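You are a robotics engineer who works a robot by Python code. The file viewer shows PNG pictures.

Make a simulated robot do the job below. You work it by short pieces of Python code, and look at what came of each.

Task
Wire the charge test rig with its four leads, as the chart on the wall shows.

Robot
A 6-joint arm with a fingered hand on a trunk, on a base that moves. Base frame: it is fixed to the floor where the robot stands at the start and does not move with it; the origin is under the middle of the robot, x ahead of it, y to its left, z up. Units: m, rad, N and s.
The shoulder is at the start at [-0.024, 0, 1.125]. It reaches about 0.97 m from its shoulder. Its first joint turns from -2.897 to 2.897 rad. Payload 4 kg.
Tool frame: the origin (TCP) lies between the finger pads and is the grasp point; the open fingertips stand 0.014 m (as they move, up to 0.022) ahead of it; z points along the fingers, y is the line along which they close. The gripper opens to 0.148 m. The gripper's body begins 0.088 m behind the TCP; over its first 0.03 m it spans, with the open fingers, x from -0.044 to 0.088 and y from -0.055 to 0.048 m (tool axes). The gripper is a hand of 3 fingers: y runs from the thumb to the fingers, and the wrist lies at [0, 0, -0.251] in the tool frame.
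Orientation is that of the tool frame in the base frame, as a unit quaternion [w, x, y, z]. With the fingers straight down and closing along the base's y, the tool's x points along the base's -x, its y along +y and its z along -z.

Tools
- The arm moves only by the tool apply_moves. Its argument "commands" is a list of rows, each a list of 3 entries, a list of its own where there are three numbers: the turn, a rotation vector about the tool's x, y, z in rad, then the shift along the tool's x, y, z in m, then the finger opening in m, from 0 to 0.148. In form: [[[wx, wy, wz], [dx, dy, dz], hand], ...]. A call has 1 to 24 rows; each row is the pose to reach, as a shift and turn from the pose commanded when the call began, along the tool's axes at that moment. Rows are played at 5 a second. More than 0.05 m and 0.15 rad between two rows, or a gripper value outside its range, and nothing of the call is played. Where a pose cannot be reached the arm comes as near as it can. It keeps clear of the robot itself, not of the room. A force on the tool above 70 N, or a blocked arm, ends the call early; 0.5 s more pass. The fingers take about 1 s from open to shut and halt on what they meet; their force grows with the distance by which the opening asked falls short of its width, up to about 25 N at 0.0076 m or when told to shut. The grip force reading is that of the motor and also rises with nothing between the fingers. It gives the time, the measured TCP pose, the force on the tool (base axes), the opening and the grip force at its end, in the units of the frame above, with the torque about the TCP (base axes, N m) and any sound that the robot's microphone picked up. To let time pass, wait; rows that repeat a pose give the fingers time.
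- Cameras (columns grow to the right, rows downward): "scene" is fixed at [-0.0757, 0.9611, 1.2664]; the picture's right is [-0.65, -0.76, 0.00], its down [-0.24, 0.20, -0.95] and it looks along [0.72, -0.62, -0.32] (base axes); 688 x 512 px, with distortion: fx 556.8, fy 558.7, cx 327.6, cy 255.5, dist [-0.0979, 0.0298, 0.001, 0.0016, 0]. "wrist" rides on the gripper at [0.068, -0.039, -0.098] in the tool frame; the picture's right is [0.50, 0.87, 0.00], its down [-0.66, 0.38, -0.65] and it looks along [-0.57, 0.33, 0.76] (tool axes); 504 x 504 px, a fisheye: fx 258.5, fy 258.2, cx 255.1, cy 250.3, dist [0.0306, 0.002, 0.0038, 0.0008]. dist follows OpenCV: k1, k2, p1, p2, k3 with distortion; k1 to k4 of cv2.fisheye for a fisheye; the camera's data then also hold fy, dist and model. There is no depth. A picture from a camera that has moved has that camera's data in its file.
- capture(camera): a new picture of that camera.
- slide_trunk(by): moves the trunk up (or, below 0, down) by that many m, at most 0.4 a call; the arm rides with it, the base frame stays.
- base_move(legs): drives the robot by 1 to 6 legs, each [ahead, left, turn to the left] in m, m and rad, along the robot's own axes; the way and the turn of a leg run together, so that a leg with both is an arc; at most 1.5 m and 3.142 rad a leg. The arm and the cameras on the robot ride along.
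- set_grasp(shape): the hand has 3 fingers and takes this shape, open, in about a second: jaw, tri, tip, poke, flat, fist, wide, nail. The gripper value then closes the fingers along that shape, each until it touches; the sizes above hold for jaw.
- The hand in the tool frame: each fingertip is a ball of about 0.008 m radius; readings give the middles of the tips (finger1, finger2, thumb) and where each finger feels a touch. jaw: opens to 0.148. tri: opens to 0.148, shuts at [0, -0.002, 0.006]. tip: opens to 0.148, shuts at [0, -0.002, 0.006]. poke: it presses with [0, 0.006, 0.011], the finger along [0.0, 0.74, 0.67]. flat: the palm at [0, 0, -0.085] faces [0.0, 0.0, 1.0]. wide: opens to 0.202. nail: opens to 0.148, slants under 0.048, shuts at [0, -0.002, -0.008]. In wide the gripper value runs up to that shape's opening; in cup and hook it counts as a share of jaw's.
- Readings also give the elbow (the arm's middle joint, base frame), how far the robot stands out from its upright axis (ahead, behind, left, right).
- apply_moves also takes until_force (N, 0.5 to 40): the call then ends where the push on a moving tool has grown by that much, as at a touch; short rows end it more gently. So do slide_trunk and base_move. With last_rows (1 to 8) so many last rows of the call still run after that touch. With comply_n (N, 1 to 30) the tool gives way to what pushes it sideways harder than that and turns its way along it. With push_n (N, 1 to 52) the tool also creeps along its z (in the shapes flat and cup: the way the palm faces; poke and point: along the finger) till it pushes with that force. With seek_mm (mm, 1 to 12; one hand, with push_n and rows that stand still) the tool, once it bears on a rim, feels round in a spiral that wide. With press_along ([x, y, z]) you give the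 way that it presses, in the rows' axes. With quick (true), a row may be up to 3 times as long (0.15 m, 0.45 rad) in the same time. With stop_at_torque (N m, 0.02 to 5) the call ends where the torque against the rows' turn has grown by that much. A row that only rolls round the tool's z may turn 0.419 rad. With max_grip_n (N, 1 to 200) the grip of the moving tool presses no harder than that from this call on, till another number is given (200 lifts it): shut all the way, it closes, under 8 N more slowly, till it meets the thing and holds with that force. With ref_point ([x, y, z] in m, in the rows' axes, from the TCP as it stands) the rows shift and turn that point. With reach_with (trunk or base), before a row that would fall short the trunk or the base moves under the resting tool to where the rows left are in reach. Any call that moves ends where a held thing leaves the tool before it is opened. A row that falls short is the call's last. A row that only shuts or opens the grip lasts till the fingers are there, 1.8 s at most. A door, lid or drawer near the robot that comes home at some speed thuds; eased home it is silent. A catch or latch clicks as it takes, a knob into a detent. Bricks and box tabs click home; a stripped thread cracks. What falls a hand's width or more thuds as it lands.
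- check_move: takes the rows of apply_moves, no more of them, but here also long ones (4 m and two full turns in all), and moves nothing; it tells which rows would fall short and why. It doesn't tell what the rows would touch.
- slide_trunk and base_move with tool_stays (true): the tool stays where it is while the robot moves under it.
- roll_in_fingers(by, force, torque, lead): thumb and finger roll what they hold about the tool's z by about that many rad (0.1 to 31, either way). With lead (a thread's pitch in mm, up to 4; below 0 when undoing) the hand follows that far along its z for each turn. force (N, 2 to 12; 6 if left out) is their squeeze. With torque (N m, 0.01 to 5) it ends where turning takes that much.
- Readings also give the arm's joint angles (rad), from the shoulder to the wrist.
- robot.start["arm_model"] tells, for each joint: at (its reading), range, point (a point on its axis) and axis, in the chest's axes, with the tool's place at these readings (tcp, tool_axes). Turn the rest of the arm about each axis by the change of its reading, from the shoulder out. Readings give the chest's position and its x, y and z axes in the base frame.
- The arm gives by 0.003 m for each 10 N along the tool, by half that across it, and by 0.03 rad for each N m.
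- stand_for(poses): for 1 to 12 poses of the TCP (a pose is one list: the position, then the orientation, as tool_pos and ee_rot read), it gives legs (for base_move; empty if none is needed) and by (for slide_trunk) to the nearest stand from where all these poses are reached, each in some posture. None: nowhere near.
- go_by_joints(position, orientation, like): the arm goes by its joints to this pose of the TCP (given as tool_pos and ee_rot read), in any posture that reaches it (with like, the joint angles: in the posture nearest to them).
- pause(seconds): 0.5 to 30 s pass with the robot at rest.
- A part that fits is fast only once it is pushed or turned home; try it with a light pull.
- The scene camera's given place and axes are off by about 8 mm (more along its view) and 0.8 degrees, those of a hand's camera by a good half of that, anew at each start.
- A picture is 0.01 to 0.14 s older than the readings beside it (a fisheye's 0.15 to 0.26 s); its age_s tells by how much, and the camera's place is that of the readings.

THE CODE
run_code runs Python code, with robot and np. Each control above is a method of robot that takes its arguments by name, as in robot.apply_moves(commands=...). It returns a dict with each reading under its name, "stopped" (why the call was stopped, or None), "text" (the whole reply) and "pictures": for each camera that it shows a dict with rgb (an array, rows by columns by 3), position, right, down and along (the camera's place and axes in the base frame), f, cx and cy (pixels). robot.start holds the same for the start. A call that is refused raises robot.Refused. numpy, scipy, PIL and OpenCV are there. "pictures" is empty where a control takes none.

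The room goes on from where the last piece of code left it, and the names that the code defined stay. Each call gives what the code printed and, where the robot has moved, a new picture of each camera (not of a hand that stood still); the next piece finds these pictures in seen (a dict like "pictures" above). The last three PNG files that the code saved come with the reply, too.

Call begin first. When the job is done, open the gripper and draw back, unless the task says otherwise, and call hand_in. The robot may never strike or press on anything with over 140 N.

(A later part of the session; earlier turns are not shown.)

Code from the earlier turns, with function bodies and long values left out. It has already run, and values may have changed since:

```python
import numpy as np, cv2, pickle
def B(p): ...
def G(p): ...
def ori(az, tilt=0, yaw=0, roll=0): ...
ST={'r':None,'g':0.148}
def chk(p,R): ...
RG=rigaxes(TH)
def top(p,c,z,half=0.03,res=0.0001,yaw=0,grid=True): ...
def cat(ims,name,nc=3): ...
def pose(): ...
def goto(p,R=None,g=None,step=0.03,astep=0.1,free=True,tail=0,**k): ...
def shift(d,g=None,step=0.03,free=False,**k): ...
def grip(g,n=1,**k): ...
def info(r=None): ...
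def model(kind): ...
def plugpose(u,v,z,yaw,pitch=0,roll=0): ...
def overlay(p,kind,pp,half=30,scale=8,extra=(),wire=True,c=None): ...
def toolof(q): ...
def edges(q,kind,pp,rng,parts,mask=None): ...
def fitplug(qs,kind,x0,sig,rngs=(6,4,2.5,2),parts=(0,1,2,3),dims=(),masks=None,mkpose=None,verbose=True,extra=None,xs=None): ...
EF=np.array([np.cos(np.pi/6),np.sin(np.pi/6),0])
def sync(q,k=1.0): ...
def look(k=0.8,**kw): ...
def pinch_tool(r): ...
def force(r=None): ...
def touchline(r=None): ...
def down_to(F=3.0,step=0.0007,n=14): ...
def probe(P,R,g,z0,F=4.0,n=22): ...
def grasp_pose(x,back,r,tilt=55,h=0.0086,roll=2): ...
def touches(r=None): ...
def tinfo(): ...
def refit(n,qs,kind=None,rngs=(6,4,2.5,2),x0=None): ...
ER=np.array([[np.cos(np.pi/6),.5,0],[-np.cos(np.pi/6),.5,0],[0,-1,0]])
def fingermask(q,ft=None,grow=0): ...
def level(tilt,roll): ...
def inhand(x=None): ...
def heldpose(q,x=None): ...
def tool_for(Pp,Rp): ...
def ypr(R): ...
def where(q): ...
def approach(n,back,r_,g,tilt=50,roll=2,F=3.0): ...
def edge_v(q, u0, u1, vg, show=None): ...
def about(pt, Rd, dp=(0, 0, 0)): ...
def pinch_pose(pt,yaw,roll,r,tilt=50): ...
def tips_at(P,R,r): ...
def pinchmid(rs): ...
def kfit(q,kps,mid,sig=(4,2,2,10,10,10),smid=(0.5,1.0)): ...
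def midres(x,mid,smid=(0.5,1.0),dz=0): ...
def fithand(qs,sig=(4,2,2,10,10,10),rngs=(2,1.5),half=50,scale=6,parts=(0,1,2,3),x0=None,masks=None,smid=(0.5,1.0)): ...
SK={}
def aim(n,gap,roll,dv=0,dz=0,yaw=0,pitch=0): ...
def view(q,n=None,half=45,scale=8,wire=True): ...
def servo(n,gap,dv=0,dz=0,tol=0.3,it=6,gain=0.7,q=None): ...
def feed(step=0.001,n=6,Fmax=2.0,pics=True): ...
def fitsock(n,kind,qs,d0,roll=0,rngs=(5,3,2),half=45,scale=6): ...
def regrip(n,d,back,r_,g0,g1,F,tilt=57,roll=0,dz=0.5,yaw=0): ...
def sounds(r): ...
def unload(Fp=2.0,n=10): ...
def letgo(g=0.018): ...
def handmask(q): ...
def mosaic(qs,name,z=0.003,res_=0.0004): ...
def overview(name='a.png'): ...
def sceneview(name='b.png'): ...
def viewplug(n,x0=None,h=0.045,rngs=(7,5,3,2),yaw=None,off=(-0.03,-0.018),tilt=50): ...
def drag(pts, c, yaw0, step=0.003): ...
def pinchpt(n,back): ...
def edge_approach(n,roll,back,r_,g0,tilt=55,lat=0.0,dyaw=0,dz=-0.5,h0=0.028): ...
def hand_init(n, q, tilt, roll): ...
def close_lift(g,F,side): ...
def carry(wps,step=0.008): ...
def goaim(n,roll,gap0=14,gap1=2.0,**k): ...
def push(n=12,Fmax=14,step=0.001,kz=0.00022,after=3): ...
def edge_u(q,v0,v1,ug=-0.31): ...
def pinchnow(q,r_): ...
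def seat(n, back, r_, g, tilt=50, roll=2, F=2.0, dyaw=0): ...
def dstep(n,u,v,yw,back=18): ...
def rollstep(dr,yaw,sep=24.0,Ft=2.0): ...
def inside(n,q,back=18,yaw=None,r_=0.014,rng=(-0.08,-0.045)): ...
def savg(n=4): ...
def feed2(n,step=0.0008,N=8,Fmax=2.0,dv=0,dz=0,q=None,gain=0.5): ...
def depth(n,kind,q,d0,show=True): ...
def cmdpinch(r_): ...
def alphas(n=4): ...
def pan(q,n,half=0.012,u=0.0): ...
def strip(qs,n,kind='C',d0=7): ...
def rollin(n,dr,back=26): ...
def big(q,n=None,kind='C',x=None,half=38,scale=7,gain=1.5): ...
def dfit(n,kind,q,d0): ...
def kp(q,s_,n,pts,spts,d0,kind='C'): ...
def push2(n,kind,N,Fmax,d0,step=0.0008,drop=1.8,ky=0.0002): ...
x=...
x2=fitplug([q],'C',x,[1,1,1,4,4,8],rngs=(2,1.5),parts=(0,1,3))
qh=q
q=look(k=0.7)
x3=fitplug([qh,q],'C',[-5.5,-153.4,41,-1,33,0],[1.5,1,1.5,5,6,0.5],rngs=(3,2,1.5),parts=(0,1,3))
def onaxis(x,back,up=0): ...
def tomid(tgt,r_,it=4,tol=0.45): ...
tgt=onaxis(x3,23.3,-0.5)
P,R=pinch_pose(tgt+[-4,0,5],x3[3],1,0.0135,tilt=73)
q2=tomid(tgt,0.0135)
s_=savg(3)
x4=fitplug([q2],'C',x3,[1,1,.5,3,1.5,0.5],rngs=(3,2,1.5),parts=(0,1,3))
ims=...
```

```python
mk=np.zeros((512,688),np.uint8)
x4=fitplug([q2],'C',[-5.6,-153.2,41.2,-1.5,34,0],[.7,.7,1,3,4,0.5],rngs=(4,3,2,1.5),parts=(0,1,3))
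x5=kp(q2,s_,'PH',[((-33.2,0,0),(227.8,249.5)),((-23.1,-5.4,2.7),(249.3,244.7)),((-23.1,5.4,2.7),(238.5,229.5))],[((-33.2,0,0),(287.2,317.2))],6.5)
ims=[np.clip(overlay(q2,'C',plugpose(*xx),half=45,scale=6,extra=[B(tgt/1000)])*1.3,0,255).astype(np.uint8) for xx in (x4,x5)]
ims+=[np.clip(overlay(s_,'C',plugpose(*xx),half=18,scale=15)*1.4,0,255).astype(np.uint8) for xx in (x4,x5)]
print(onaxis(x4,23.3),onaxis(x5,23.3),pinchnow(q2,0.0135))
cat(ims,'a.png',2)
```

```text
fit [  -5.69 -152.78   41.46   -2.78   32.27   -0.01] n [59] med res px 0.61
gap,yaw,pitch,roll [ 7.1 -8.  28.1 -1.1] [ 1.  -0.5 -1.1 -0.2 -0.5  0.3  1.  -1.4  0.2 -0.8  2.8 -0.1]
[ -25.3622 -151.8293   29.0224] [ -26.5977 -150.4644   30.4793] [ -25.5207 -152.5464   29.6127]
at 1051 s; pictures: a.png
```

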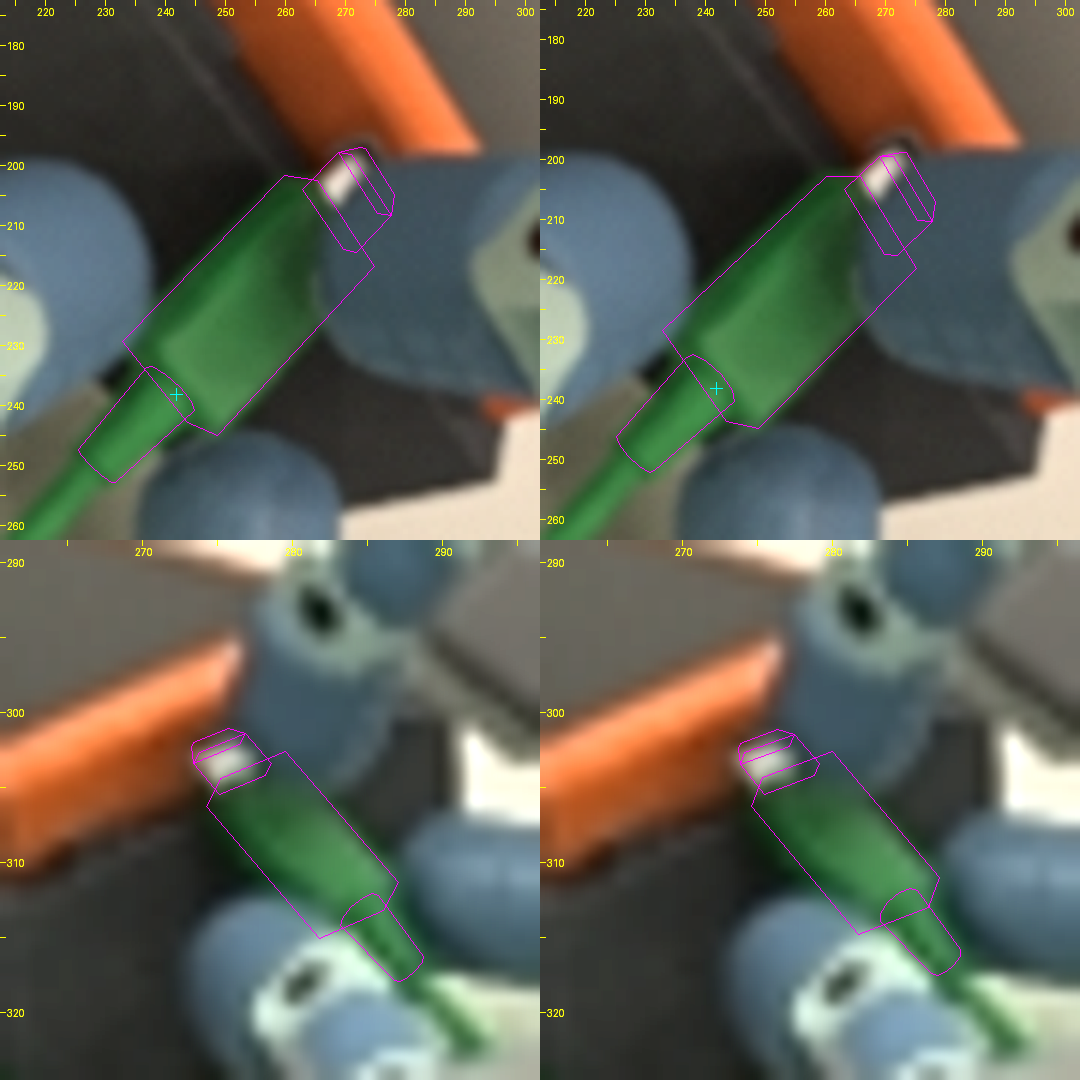

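```python
tgt=onaxis(x4,23.0,-0.7); q2=tomid(tgt,0.0135,it=3)
r=grip(0.006,7,max_grip_n=1.5); info(); alphas(3); tinfo(); q=look(k=0); s_=savg(3)
x6=fitplug([q],'C',x4,[.7,.7,1,3,2,4],rngs=(3,2,1.5),parts=(0,1,3)); print(onaxis(x6,23),pinchnow(q,0.0135))
ims=[np.clip(overlay(q,'C',plugpose(*x6),half=45,scale=6)*1.3,0,255).astype(np.uint8),np.clip(overlay(s_,'C',plugpose(*x6),half=18,scale=15)*1.4,0,255).astype(np.uint8)]
cat(ims,'a.png',2)
```

```text
err [ 0.8  0.7 -1. ] F [-0.1  0.4  0. ] [0, 0, 0]
   err [-0.8  0.2  0.4] F [-0.2  0.  -0.2] [0, 0, 0]
   err [-0.3  0.1 -1. ] F [-0.2 -0.7  0.5] [0, 0, 0]
cmd [ -29.1 -152.2   37.1] meas [ -28.8 -149.9   37.7] F [-0.3  0.3 -0.1] w 0.0109 ff 1.9 r [11.8 14.6 13.7] z [5.  6.6 5.8]
    touch: [-, [-0.0101, 0.0021, 0.0064], [-0.0036, -0.008, 0.0072]]
   contacts [[nan, nan, nan], [-0.3, 6.1, -0.6], [0.5, -6.3, -0.1]] right up -6 thumb down 1 F [-0.3 -0.3  0. ]
   tips [[-20.6, -151.0, 47.6], [-25.0, -163.0, 29.1], [-24.9, -138.2, 29.7]] contacts (rig axes, from tip) [None, [-0.2, 5.7, -0.5], [0.5, -6.8, 0.2]]
loc 542 3 marks, res 0.25 shift [-0.22 -0.49 -0.2 ] [-0.   0.4 -0.2] tcp [ -28.6 -151.9   37.5] cmd [ -29.1 -152.2   37.1]
fit [  -5.76 -152.69   41.59   -0.08   30.97   -0.1 ] n [50] med res px 0.38
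[ -25.4812 -152.6631   29.749 ] [ -24.8694 -151.8268   29.2888]
at 1055 s; pictures: scene, wrist, a.png
```

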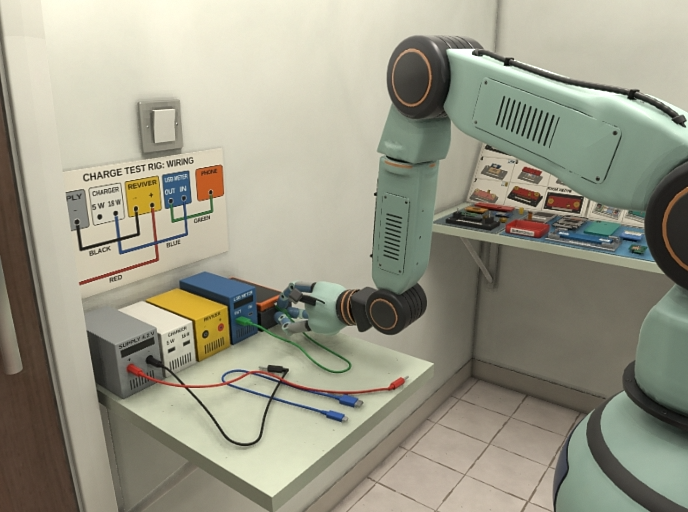

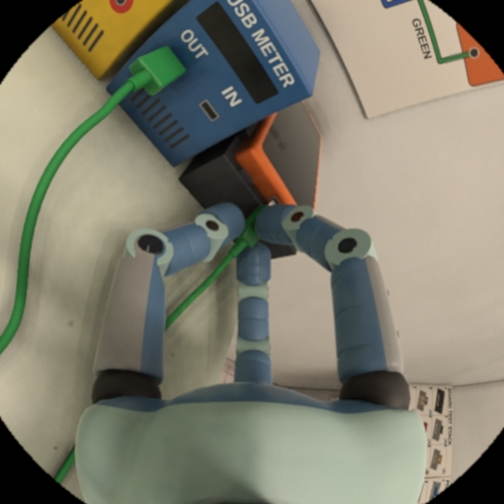

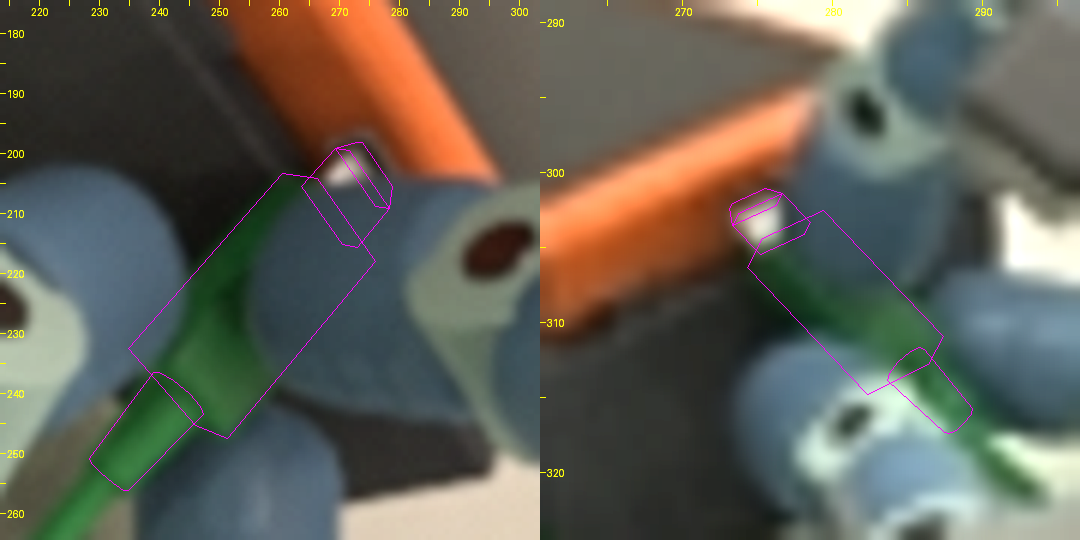

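```python
r=grip(0.006,3,max_grip_n=3); info(); q=look(k=0,verbose=False)
def midnow(q):
    f=np.array(q['r']['fingertips']); p,R=toolof(q); return G(p+R@(f[1]+f[2])/2)*1000
m=pinchnow(q,0.0135); mouth=np.array([0,-154.0,44.8]); d=mouth-m; L0=np.hypot(d[0],d[2]); th0=np.degrees(np.arctan2(d[2],d[0])); print(m,L0,th0)
off=cmdpinch(0.0135)-m; ims=[]
for i in range(1,7):
    s=i/6; th=np.radians(th0*(1-s)); L=L0-1.0*s; t=np.array([-L*np.cos(th),m[1]+(-154.3-m[1])*s,44.8-L*np.sin(th)])
    P,R=pinch_pose(t+off,-1.6*(1-s),1,0.0135,tilt=73-17*s); r=goto(P,R,step=0.0015,astep=0.03,tail=2,free=False)
    q=look(k=0,verbose=False); off+=0.5*(t-pinchnow(q,0.0135)); f=force()
    print(i,'err',(t-pinchnow(q,0.0135)).round(1),'F',f.round(1),((np.array(r['fingertips'])*ER).sum(1)*1000).round(1),[int(t_ is not None) for t_ in touches()])
    ims.append(big(q,'PH',half=38,scale=6))
    if np.linalg.norm(f)>3.5 or r['stopped']: break
cat(ims,'a.png',3)
```

```text
cmd [ -29.1 -152.2   37.1] meas [ -28.7 -150.    38. ] F [ 0.2 -0.2  0.4] w 0.0124 ff 2.7 r [10.4 14.8 13.1] z [3.6 5.5 5.4]
    touch: [[0.0061, 0.005, 0.0131], [-0.0092, 0.002, 0.0051], [-0.0028, -0.0085, 0.0058]]
[ -24.6891 -151.8875   29.4938] 29.048786907321578 31.797233825190315
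1 err [0.5 0.  0.3] F [-0.5  0.2  0.6] [ 9.6 14.8 13.1] [1, 1, 1]
2 err [ 0.8 -0.   0.3] F [-0.2  0.4 -0.1] [ 9.6 14.8 13.1] [0, 1, 1]
3 err [-0.3 -0.2  0. ] F [-1.1  0.4 -0.7] [ 9.  15.  13.1] [0, 1, 1]
4 err [-0.1 -0.7  1. ] F [ 0.1 -0.3  0. ] [ 9.  15.3 13.1] [0, 1, 1]
5 err [ 0.6  0.7 -0.5] F [-0.9  0.1 -0.9] [ 9.  14.2 14.4] [0, 1, 1]
6 err [-0.4  0.7  0.2] F [-1.8  0.1 -0.7] [ 9.  14.2 14.4] [0, 1, 1]
at 1062 s; pictures: scene, wrist, a.png
```

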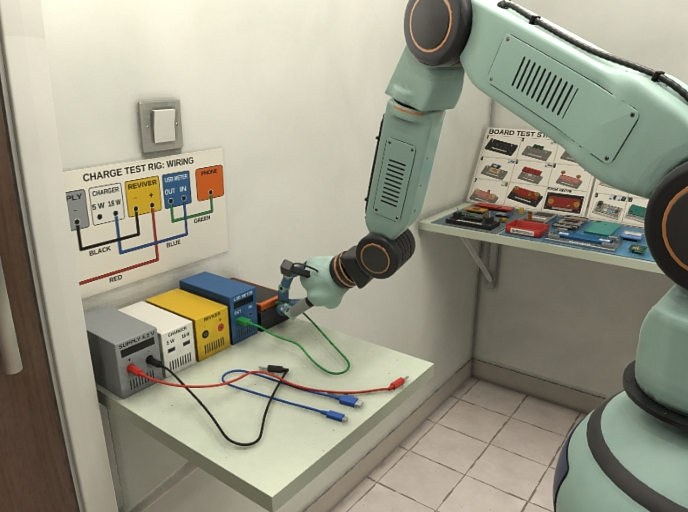

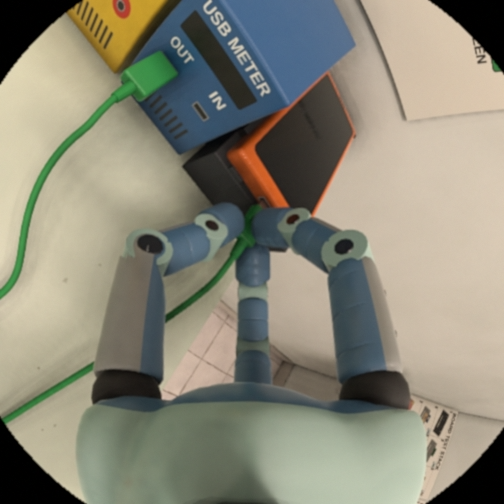

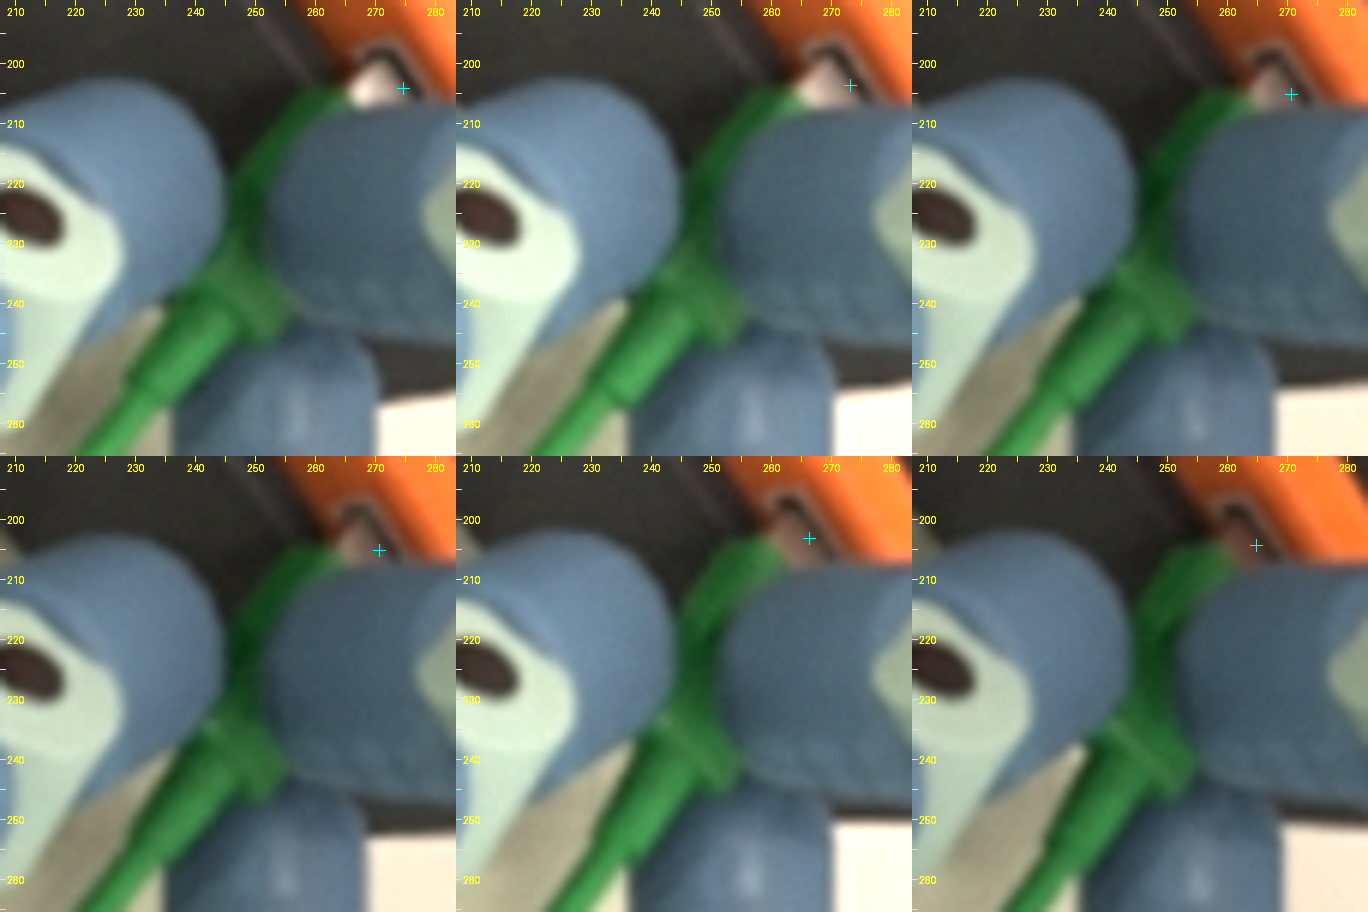

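```python
x=dfit('PH','C',q,5.8); print('pinch',pinchnow(q,0.0135).round(1),midnow(q).round(1)); ims=[big(q,'PH',x=x)]
r=grip(0.002,3,max_grip_n=6); r=shift((0,0,-0.0005),tail=2); info(); tinfo(); q=look(k=0,verbose=False); x=dfit('PH','C',q,-x[0]); print('pinch',midnow(q).round(1)); ims+=[big(q,'PH',x=x)]
cat(ims,'a.png',2)
```

```text
fit [  -6.16 -153.96   44.76    2.45   -3.09   -1.35] n [37] med res px 0.20
pinch [ -27.6 -155.    44.6] [ -28.5 -155.    44.8]
cmd [ -29.1 -154.8   53.2] meas [ -29.4 -154.4   53.8] F [-1.6  0.3 -0.3] w 0.0102 ff 6.2 r [ 4.  14.4 13.1] z [2.5 5.6 6.1]
    touch: [[-0.0012, -0.0002, 0.0058], [-0.009, 0.0015, 0.0043], [-0.0027, -0.0081, 0.0059]]
   tips [[-25.2, -155.5, 55.6], [-28.7, -166.6, 44.4], [-27.8, -142.6, 45.6]] contacts (rig axes, from tip) [[-0.1, 0.8, -6.0], [-0.9, 6.6, 1.0], [-0.4, -6.0, -0.3]]
fit [  -6.06 -154.03   44.78    2.94   -2.32   -0.64] n [32] med res px 0.20
pinch [ -28.  -155.2   44.8]
at 1064 s; pictures: scene, wrist, a.png
```

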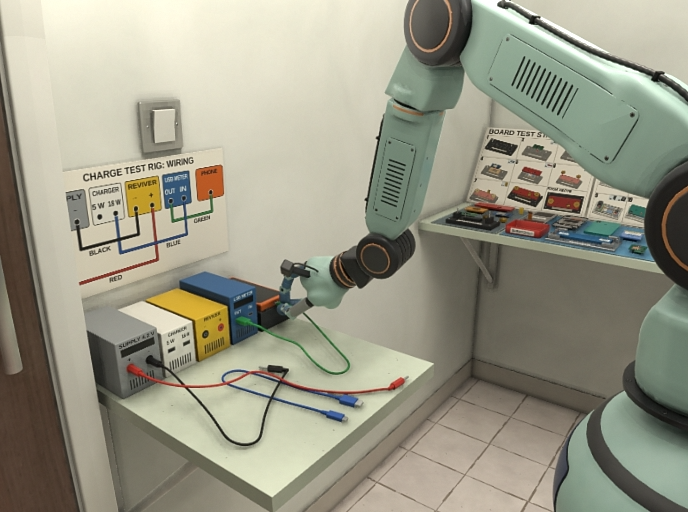

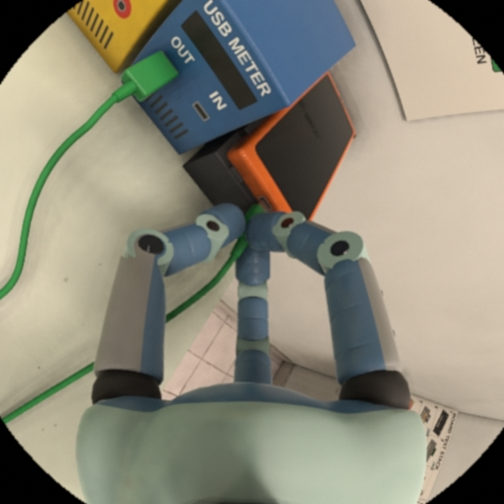

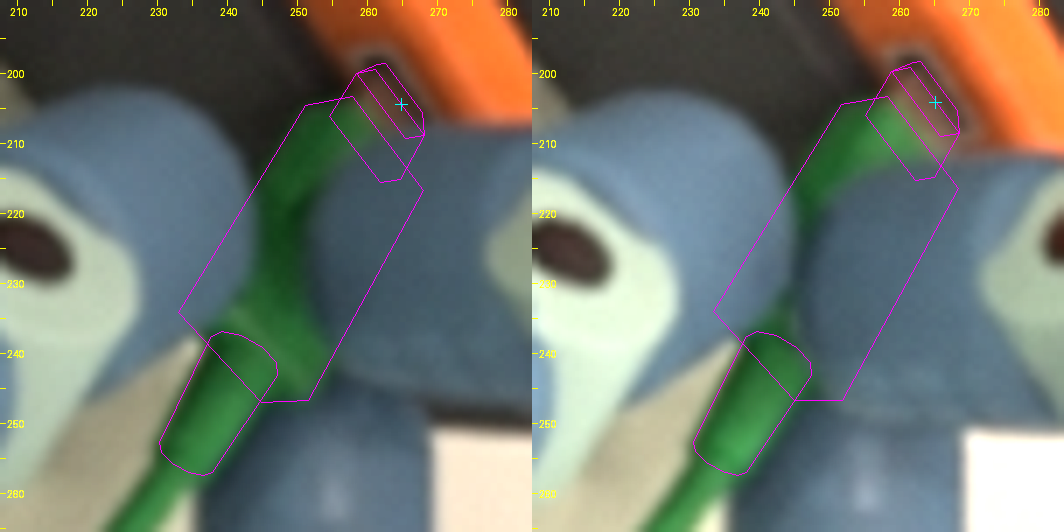

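```python
r=shift((0,0.0009,-0.0007),tail=2)
r=grip(0.001,3,max_grip_n=10); info(); tinfo()
q,x=push2('PH','C',11,9.5,4.5,step=0.0009,drop=1.8); print('pinch',midnow(q).round(1)); tinfo()
cat([big(q,'PH',x=x),big(q)],'a.png',2)
```

```text
cmd [ -29.1 -153.9   52.5] meas [ -29.4 -151.9   51.6] F [0.2 0.  0.2] w 0.0107 ff 6.6 r [ 5.1 14.4 13.1] z [2.  5.6 6.1]
    touch: [[0.0041, -0.0014, 0.0094], [-0.0098, 0.002, 0.0059], [-0.0022, -0.0077, 0.0056]]
   tips [[-24.9, -151.7, 54.7], [-28.7, -164.1, 42.2], [-27.8, -140.1, 43.4]] contacts (rig axes, from tip) [[4.9, 3.2, -5.9], [0.1, 5.8, -0.2], [-0.3, -6.1, 0.4]]
tcp [ -28.2 -153.9   53. ] F [-2.3  0.3  0.7] ff 9.9 r [ 4.2 14.4 12.5] [1, 1, 1] []
tcp [ -28.3 -153.4   52.7] F [-1.9 -0.4  1. ] ff 10.1 r [ 4.2 14.4 12.5] [1, 1, 1] []
tcp [ -28.  -153.6   53.2] F [-3.1  0.1  1.1] ff 10.3 r [ 5.1 14.4 12.5] [1, 1, 1] []
tcp [ -27.2 -153.8   52.6] F [-4.9  0.6  0.9] ff 10.1 r [ 5.1 14.4 12.5] [1, 1, 1] []
tcp [ -26.9 -153.9   53. ] F [-5.8  0.6  1.2] ff 9.7 r [ 3.4 14.1 12.5] [1, 1, 1] []
tcp [ -26.7 -154.    52.8] F [-6.3  0.7  1.7] ff 9.9 r [ 3.4 14.1 12.5] [1, 1, 1] []
tcp [ -25.8 -154.2   53.2] F [-7.1  1.   1.4] ff 9.9 r [ 4.1 14.1 13.3] [1, 1, 1] []
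tcp [ -25.7 -154.2   53.3] F [-7.6  1.1  1.6] ff 10.0 r [ 4.1 14.1 13.3] [1, 1, 1] []
tcp [ -25.5 -153.8   52.6] F [-8.1  0.5  1.2] ff 10.1 r [ 4.7 14.1 11.9] [1, 1, 1] []
tcp [ -24.4 -153.8   52.6] F [-9.3  0.5  1.8] ff 9.6 r [ 5.4 14.1 12.8] [1, 1, 1] []
tcp [ -24.4 -153.9   52.5] F [-9.5  0.6  1.4] ff 10.6 r [ 5.4 12.9 13.1] [1, 1, 1] []
fit [  -3.92 -153.76   44.72   -0.52    0.96    0.11] n [32] med res px 0.24
pinch [ -23.4 -153.2   43.5]
   tips [[-19.2, -152.9, 57.3], [-23.3, -163.3, 44.1], [-21.5, -141.2, 45.1]] contacts (rig axes, from tip) [[4.7, -0.4, -8.5], [0.8, 3.9, 0.9], [-1.0, -6.7, -0.2]]
at 1077 s; pictures: scene, wrist, a.png
```

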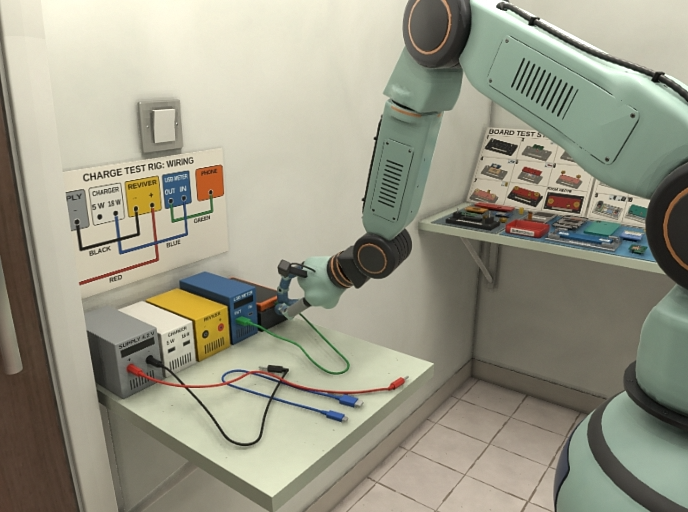

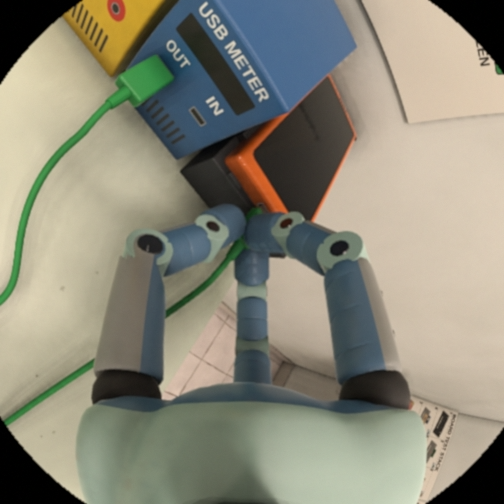

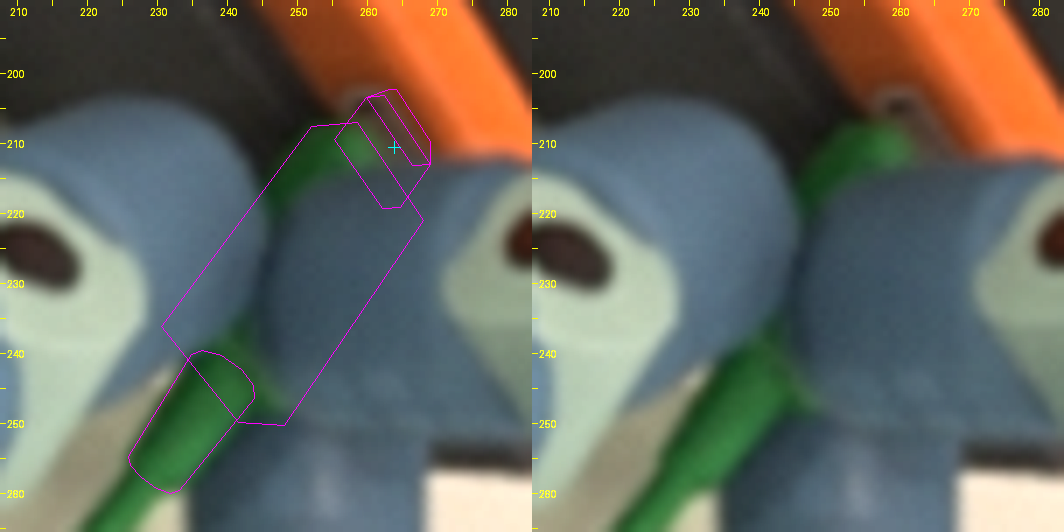

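```python
r=grip(0.0,3,max_grip_n=16); info(); tinfo()
q,x=push2('PH','C',12,15,2.5,step=0.001,drop=2.2); print('pinch',midnow(q).round(1)); tinfo()
cat([big(q,'PH',x=x),big(q)],'a.png',2)
```

```text
cmd [ -19.2 -153.5   52.5] meas [ -23.  -152.8   54. ] F [-9.   0.7  2.4] w 0.011 ff 15.8 r [ 3.4 12.7 11.9] z [1.6 4.6 5.8]
    touch: [[0.0002, 0.0009, 0.0101], [-0.0092, 0.002, 0.0045], [-0.0025, -0.0077, 0.0047]]
   tips [[-19.8, -152.4, 55.9], [-23.0, -163.4, 45.6], [-21.5, -142.2, 46.2]] contacts (rig axes, from tip) [[5.5, -0.9, -7.1], [-0.2, 4.4, 0.0], [-1.1, -5.0, 0.3]]
tcp [ -23.1 -154.    53. ] F [-10.7   1.4   3.1] ff 15.8 r [ 3.4 12.7 12.2] [1, 1, 1] []
tcp [ -21.6 -153.8   53.2] F [-8.8  0.3  3. ] ff 16.5 r [ 3.4 12.7 12.2] [1, 1, 1] ['heard: snap']
fit [  -1.77 -153.88   44.75    0.15   -0.15   -0.38] n [30] med res px 0.19
pinch [ -21.2 -153.7   45.1]
   tips [[-18.2, -152.6, 54.9], [-21.4, -163.5, 44.6], [-20.8, -142.2, 45.3]] contacts (rig axes, from tip) [[5.3, -1.1, -7.1], [-0.3, 4.5, -0.7], [0.6, -4.8, 0.9]]
at 1081 s; pictures: scene, wrist, a.png
```

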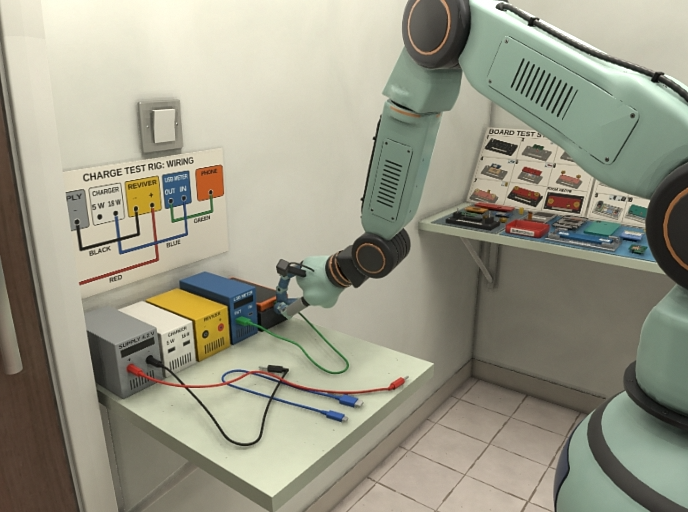

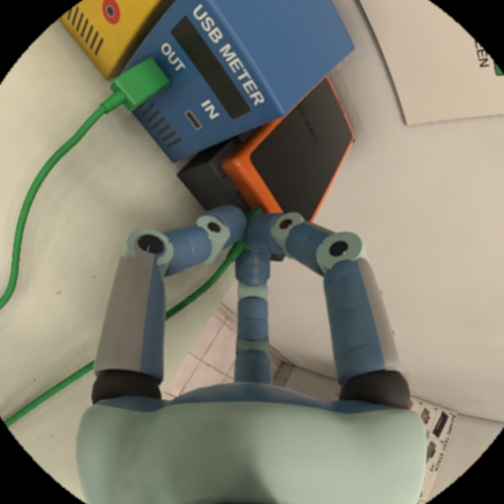

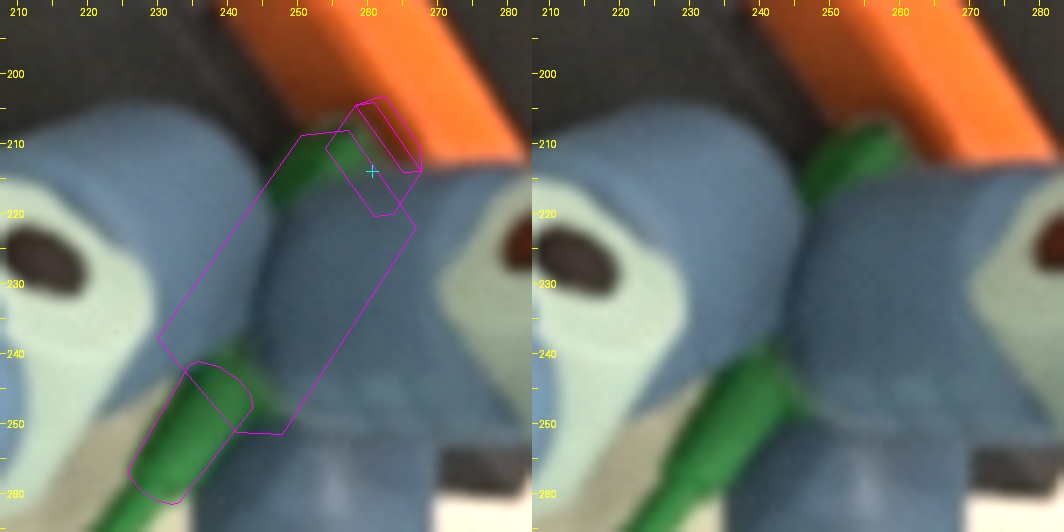

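```python
q,x=push2('PH','C',4,11.5,1.0,step=0.001,drop=2.5); ims=[big(q,'PH',x=x)]
def unload2(Fp=1.5,n=14):
    f=force()
    for i in range(n):
        st=0.002 if f[0]<-6 else 0.001
        r=shift((-st,0,0),step=0.001,tail=3); f=force(); print('  back',f.round(1),sounds(r),end=';')
        if f[0]>Fp or r['stopped']: break
    print()
unload2(); q=look(k=0,verbose=False); x=dfit('PH','C',q,1.2); ims+=[big(q,'PH',x=x)]
r=shift((0.0008,0,0),tail=2); info()
def letgo2(g):
    r=grip(g-0.004,3); info()
    up=pose()[1]@EF; p,R=pose()
    r=goto(p+RG@[-0.008,0,0]+up*0.003,R,g=g,step=0.003,free=False,tail=1); info()
    p,R=pose(); r=goto(p+RG@[-0.012,0,0.016],R,step=0.005,free=False,tail=2); return look()
a=letgo2(0.022)
r=shift((-0.006,-0.022,0.004),step=0.008,tail=2); b=look()
x,i2=fitsock('PH','C',[a,b],1.0,0,rngs=(3,2,1.5),half=38,scale=7); cat(ims+i2,'a.png',2); s_=sceneview()
```

```text
tcp [ -20.3 -153.7   53.2] F [-8.6 -0.2  2.9] ff 16.2 r [ 3.4 12.7 12.2] [1, 1, 1] []
tcp [ -20.3 -153.7   53.3] F [-8.5 -0.5  3.4] ff 16.3 r [ 3.4 12.7 12.2] [1, 1, 1] []
tcp [ -19.8 -153.7   53.5] F [-10.9  -0.3   3.3] ff 15.2 r [ 3.4 13.8 12.2] [1, 1, 1] []
tcp [ -19.8 -153.8   53.4] F [-11.1  -0.6   3. ] ff 15.4 r [ 3.4 13.8 12.2] [1, 1, 1] []
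fit [  -0.62 -154.08   44.78   -0.62   -0.36   -0.44] n [30] med res px 0.29
  back [-8.8 -0.7  2.9] [];  back [-5.1  1.2  4.4] [];  back [-2.6 -1.5  2.8] [];  back [-2.2 -1.9  2.4] [];  back [-0.7 -0.9  2.6] [];  back [ 2.4 -0.7  2.5] [];
fit [  -0.57 -153.86   44.73   -0.64    0.24   -0.14] n [30] med res px 0.20
cmd [ -20.4 -153.2   52.5] meas [ -21.3 -152.2   52.7] F [ 2.5 -0.7  2.7] w 0.0098 ff 15.7 r [ 4.3 12.7 12. ] z [1.6 5.5 6. ]
    touch: [[0.0009, 0.0005, 0.0104], [-0.0086, 0.0017, 0.0044], [-0.0011, -0.008, 0.0057]]
cmd [ -20.4 -153.2   52.5] meas [ -21.1 -152.8   52.6] F [ 0.6 -0.2  0.6] w 0.0169 ff 0.1 r [16.  17.1 17.2] z [5.  5.9 6.3]
cmd [ -26.8 -153.3   55. ] meas [ -27.6 -152.4   54.4] F [-0.7  0.4  0.2] w 0.0224 ff 0.0 r [17.8 19.3 19.2] z [6.  5.7 6.4]
loc 572 6 marks, res 0.16 shift [-0.23 -0.84 -0.67] [-0.7  0.1 -0.5] tcp [ -39.3 -154.1   71.2] cmd [ -38.8 -153.3   71. ]
loc 573 4 marks, res 0.33 shift [-0.68  0.1   0.46] [-0.4  0.5 -0.2] tcp [ -44.8 -175.1   75. ] cmd [ -45.2 -175.9   75.1]
fit [  -0.54 -154.39   45.05   -1.97    0.91   -0.7 ] n [40, 61] med res px 0.48
at 1101 s; pictures: scene, wrist, a.png, b.png
```

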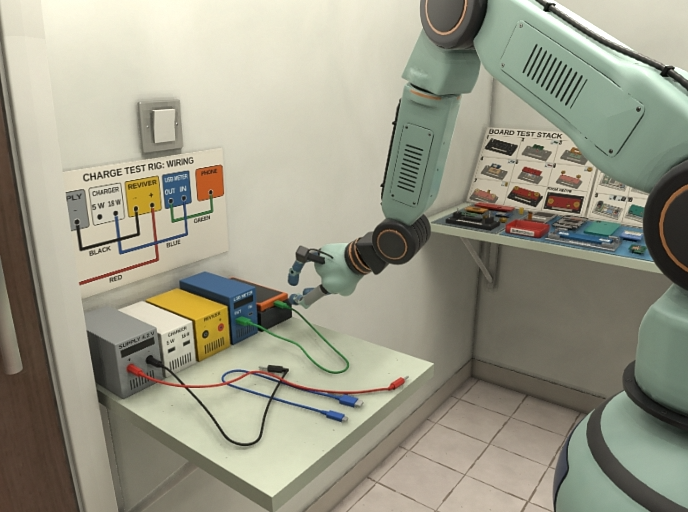

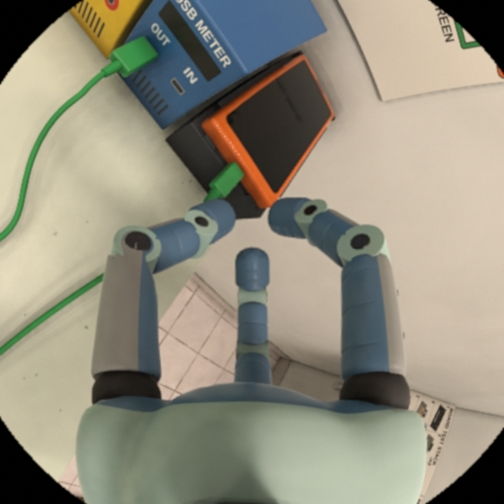

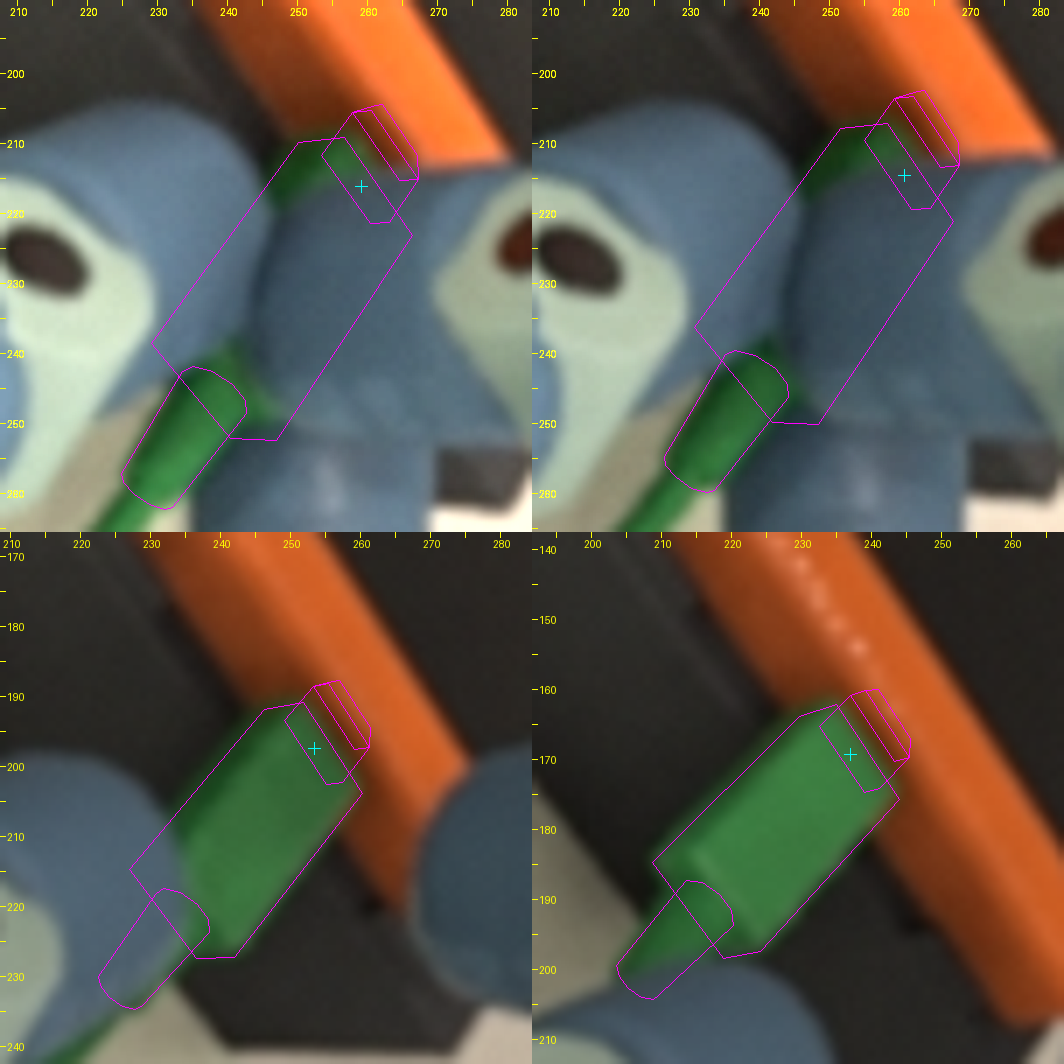

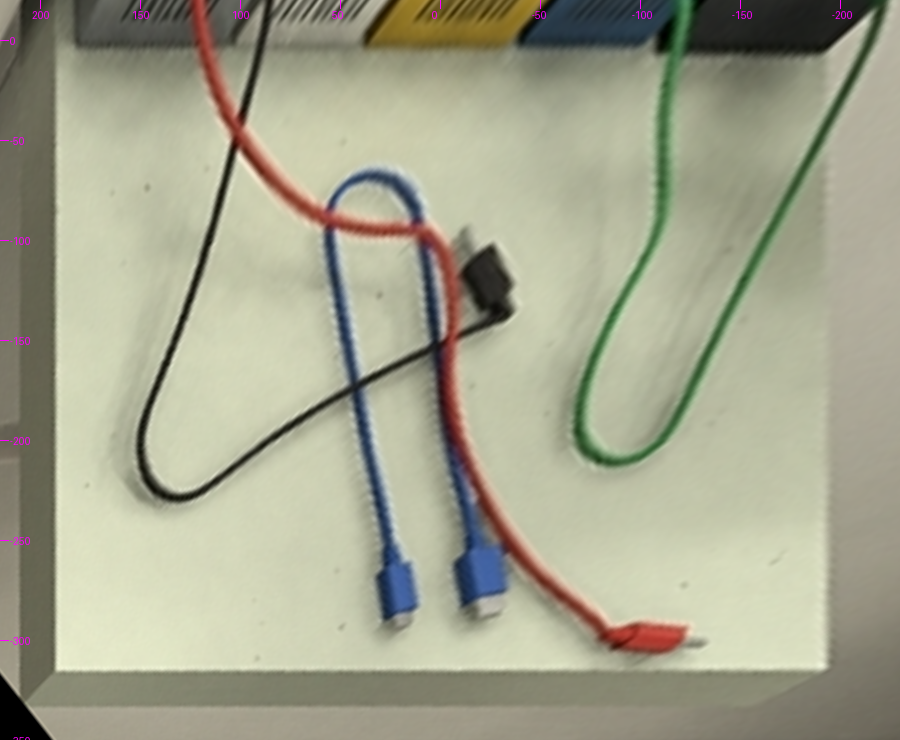

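```python
P=B((-0.022,-0.13,0.082)); R=ori(30,25,0,0); print(chk(P,R))
r=goto(B((-0.045,-0.15,0.095)),ori(30,40,0,0),g=0.012,tail=1); r=goto(P,R,step=0.01,tail=2); info(); a=look(); a2=look(k=0,verbose=False)
print(G(a['position'])*1000, ST['r']['joint angles'])
a['rgb']=((a['rgb'].astype(float)+a2['rgb'])/2).astype(np.uint8)
t1=top(a,(-0.012,-0.0583),0.0485,half=0.025,res=0.0001); t2=top(a,(-0.012,-0.0583),0.047,half=0.025,res=0.0001)
x=fitplug([a],'A',[-1,-58.3,44.8,0,0,0],[3,.5,.2,2,2,2],rngs=(3,2,1.5),parts=(0,3))
cat([np.clip(t1*1.5,0,255).astype(np.uint8),np.clip(overlay(a,'A',plugpose(*x),half=50,scale=5)*1.5,0,255).astype(np.uint8)],'a.png',2)
```

```text
would fall short: row 6, 7, 8 (row 6: the arm can't take that pose from this posture; short by 0.004 m and 0.035 rad; another posture of the arm reaches the last pose; with reach_with the robot looks for a place from which the rows are in reach)
fingertips at the last pose, as now bent (base frame): [[0.732, 0.427, 0.904], [0.71, 0.405, 0.893], [0.704, 0.438, 0.892]]
["out of reach, approached as far as the arm can: row 2 (row 2: the arm can't take that pose from this posture; short by 0.005 m and 0.035 rad)"]
cmd [ -38.2 -142.5   90.4] meas [ -38.2 -142.5   90.4] F [-0.3  0.1 -0.6] w 0.0121 ff 0.1 r [14.1 13.7 14. ] z [6.  6.1 6.7]
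    out of reach, approached as far as the arm can: row 2 (row 2: the arm can't take that pose from this posture; short by 0.005 m and 0.035 rad)
loc 575 6 marks, res 0.24 shift [-1.11  0.12 -0.24] [-0.6  0.3  0.6] tcp [ -38.5 -143.4   90.2] cmd [ -38.2 -142.5   90.4]
[-62.8454 -69.4417 202.4334] [0.229, 0.73, 0.0, 1.765, -1.365, -0.154, 2.222]
fit [ -0.63 -58.46  44.82   1.08  -0.38  -1.57] n [85] med res px 0.25
at 1103 s; pictures: scene, wrist, a.png
```

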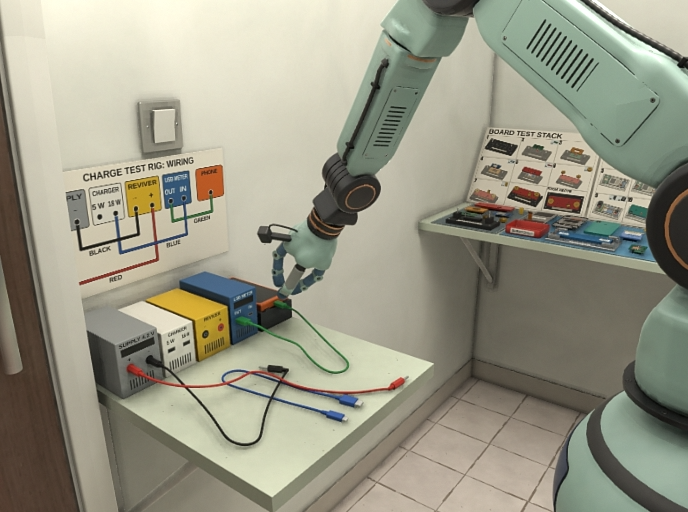

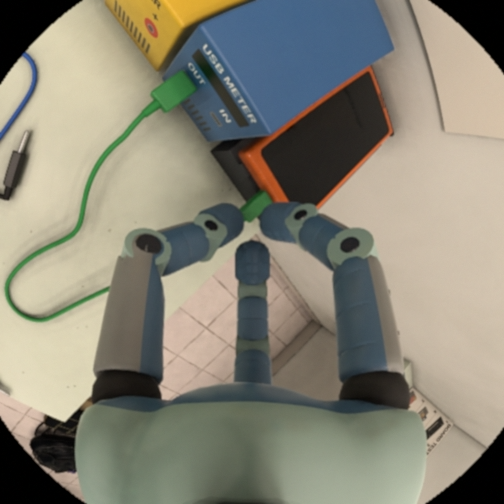

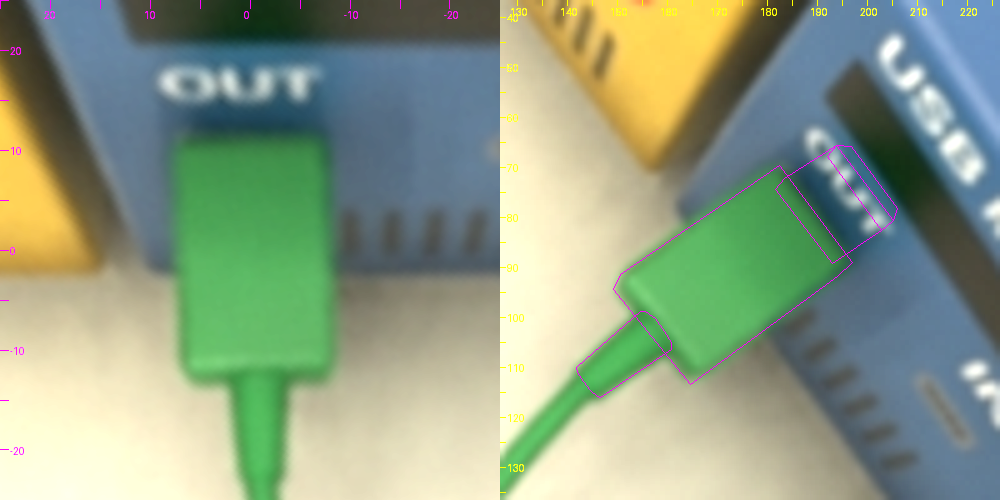

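```python
r=goto(B((-0.07,-0.14,0.11)),ori(30,48,0,4),step=0.015,tail=1)
r=goto(B((-0.15,-0.07,0.10)),ori(30,50,10,2),tail=1)
a,ims=viewplug('kR',[-107,-19,4.9,25,0,0],h=0.055,yaw=15,off=(-0.028,-0.022))
cat([cv2.resize(ims[0],(700,700)),top(a,(-0.125,-0.015),0.004,half=0.07,res=0.0002)],'a.png',2)
```

```text
loc 577 15 marks, res 0.21 shift [-0.88 -0.68  0.85] [ 0.8 -0.5  0. ] tcp [-141.4  -50.5   54.2] cmd [-140.2  -50.1   54.3]
fit [-110.6   -16.28    4.89   26.22    0.02    0.02] n [94] med res px 0.16
at 1107 s; pictures: scene, wrist, a.png
```

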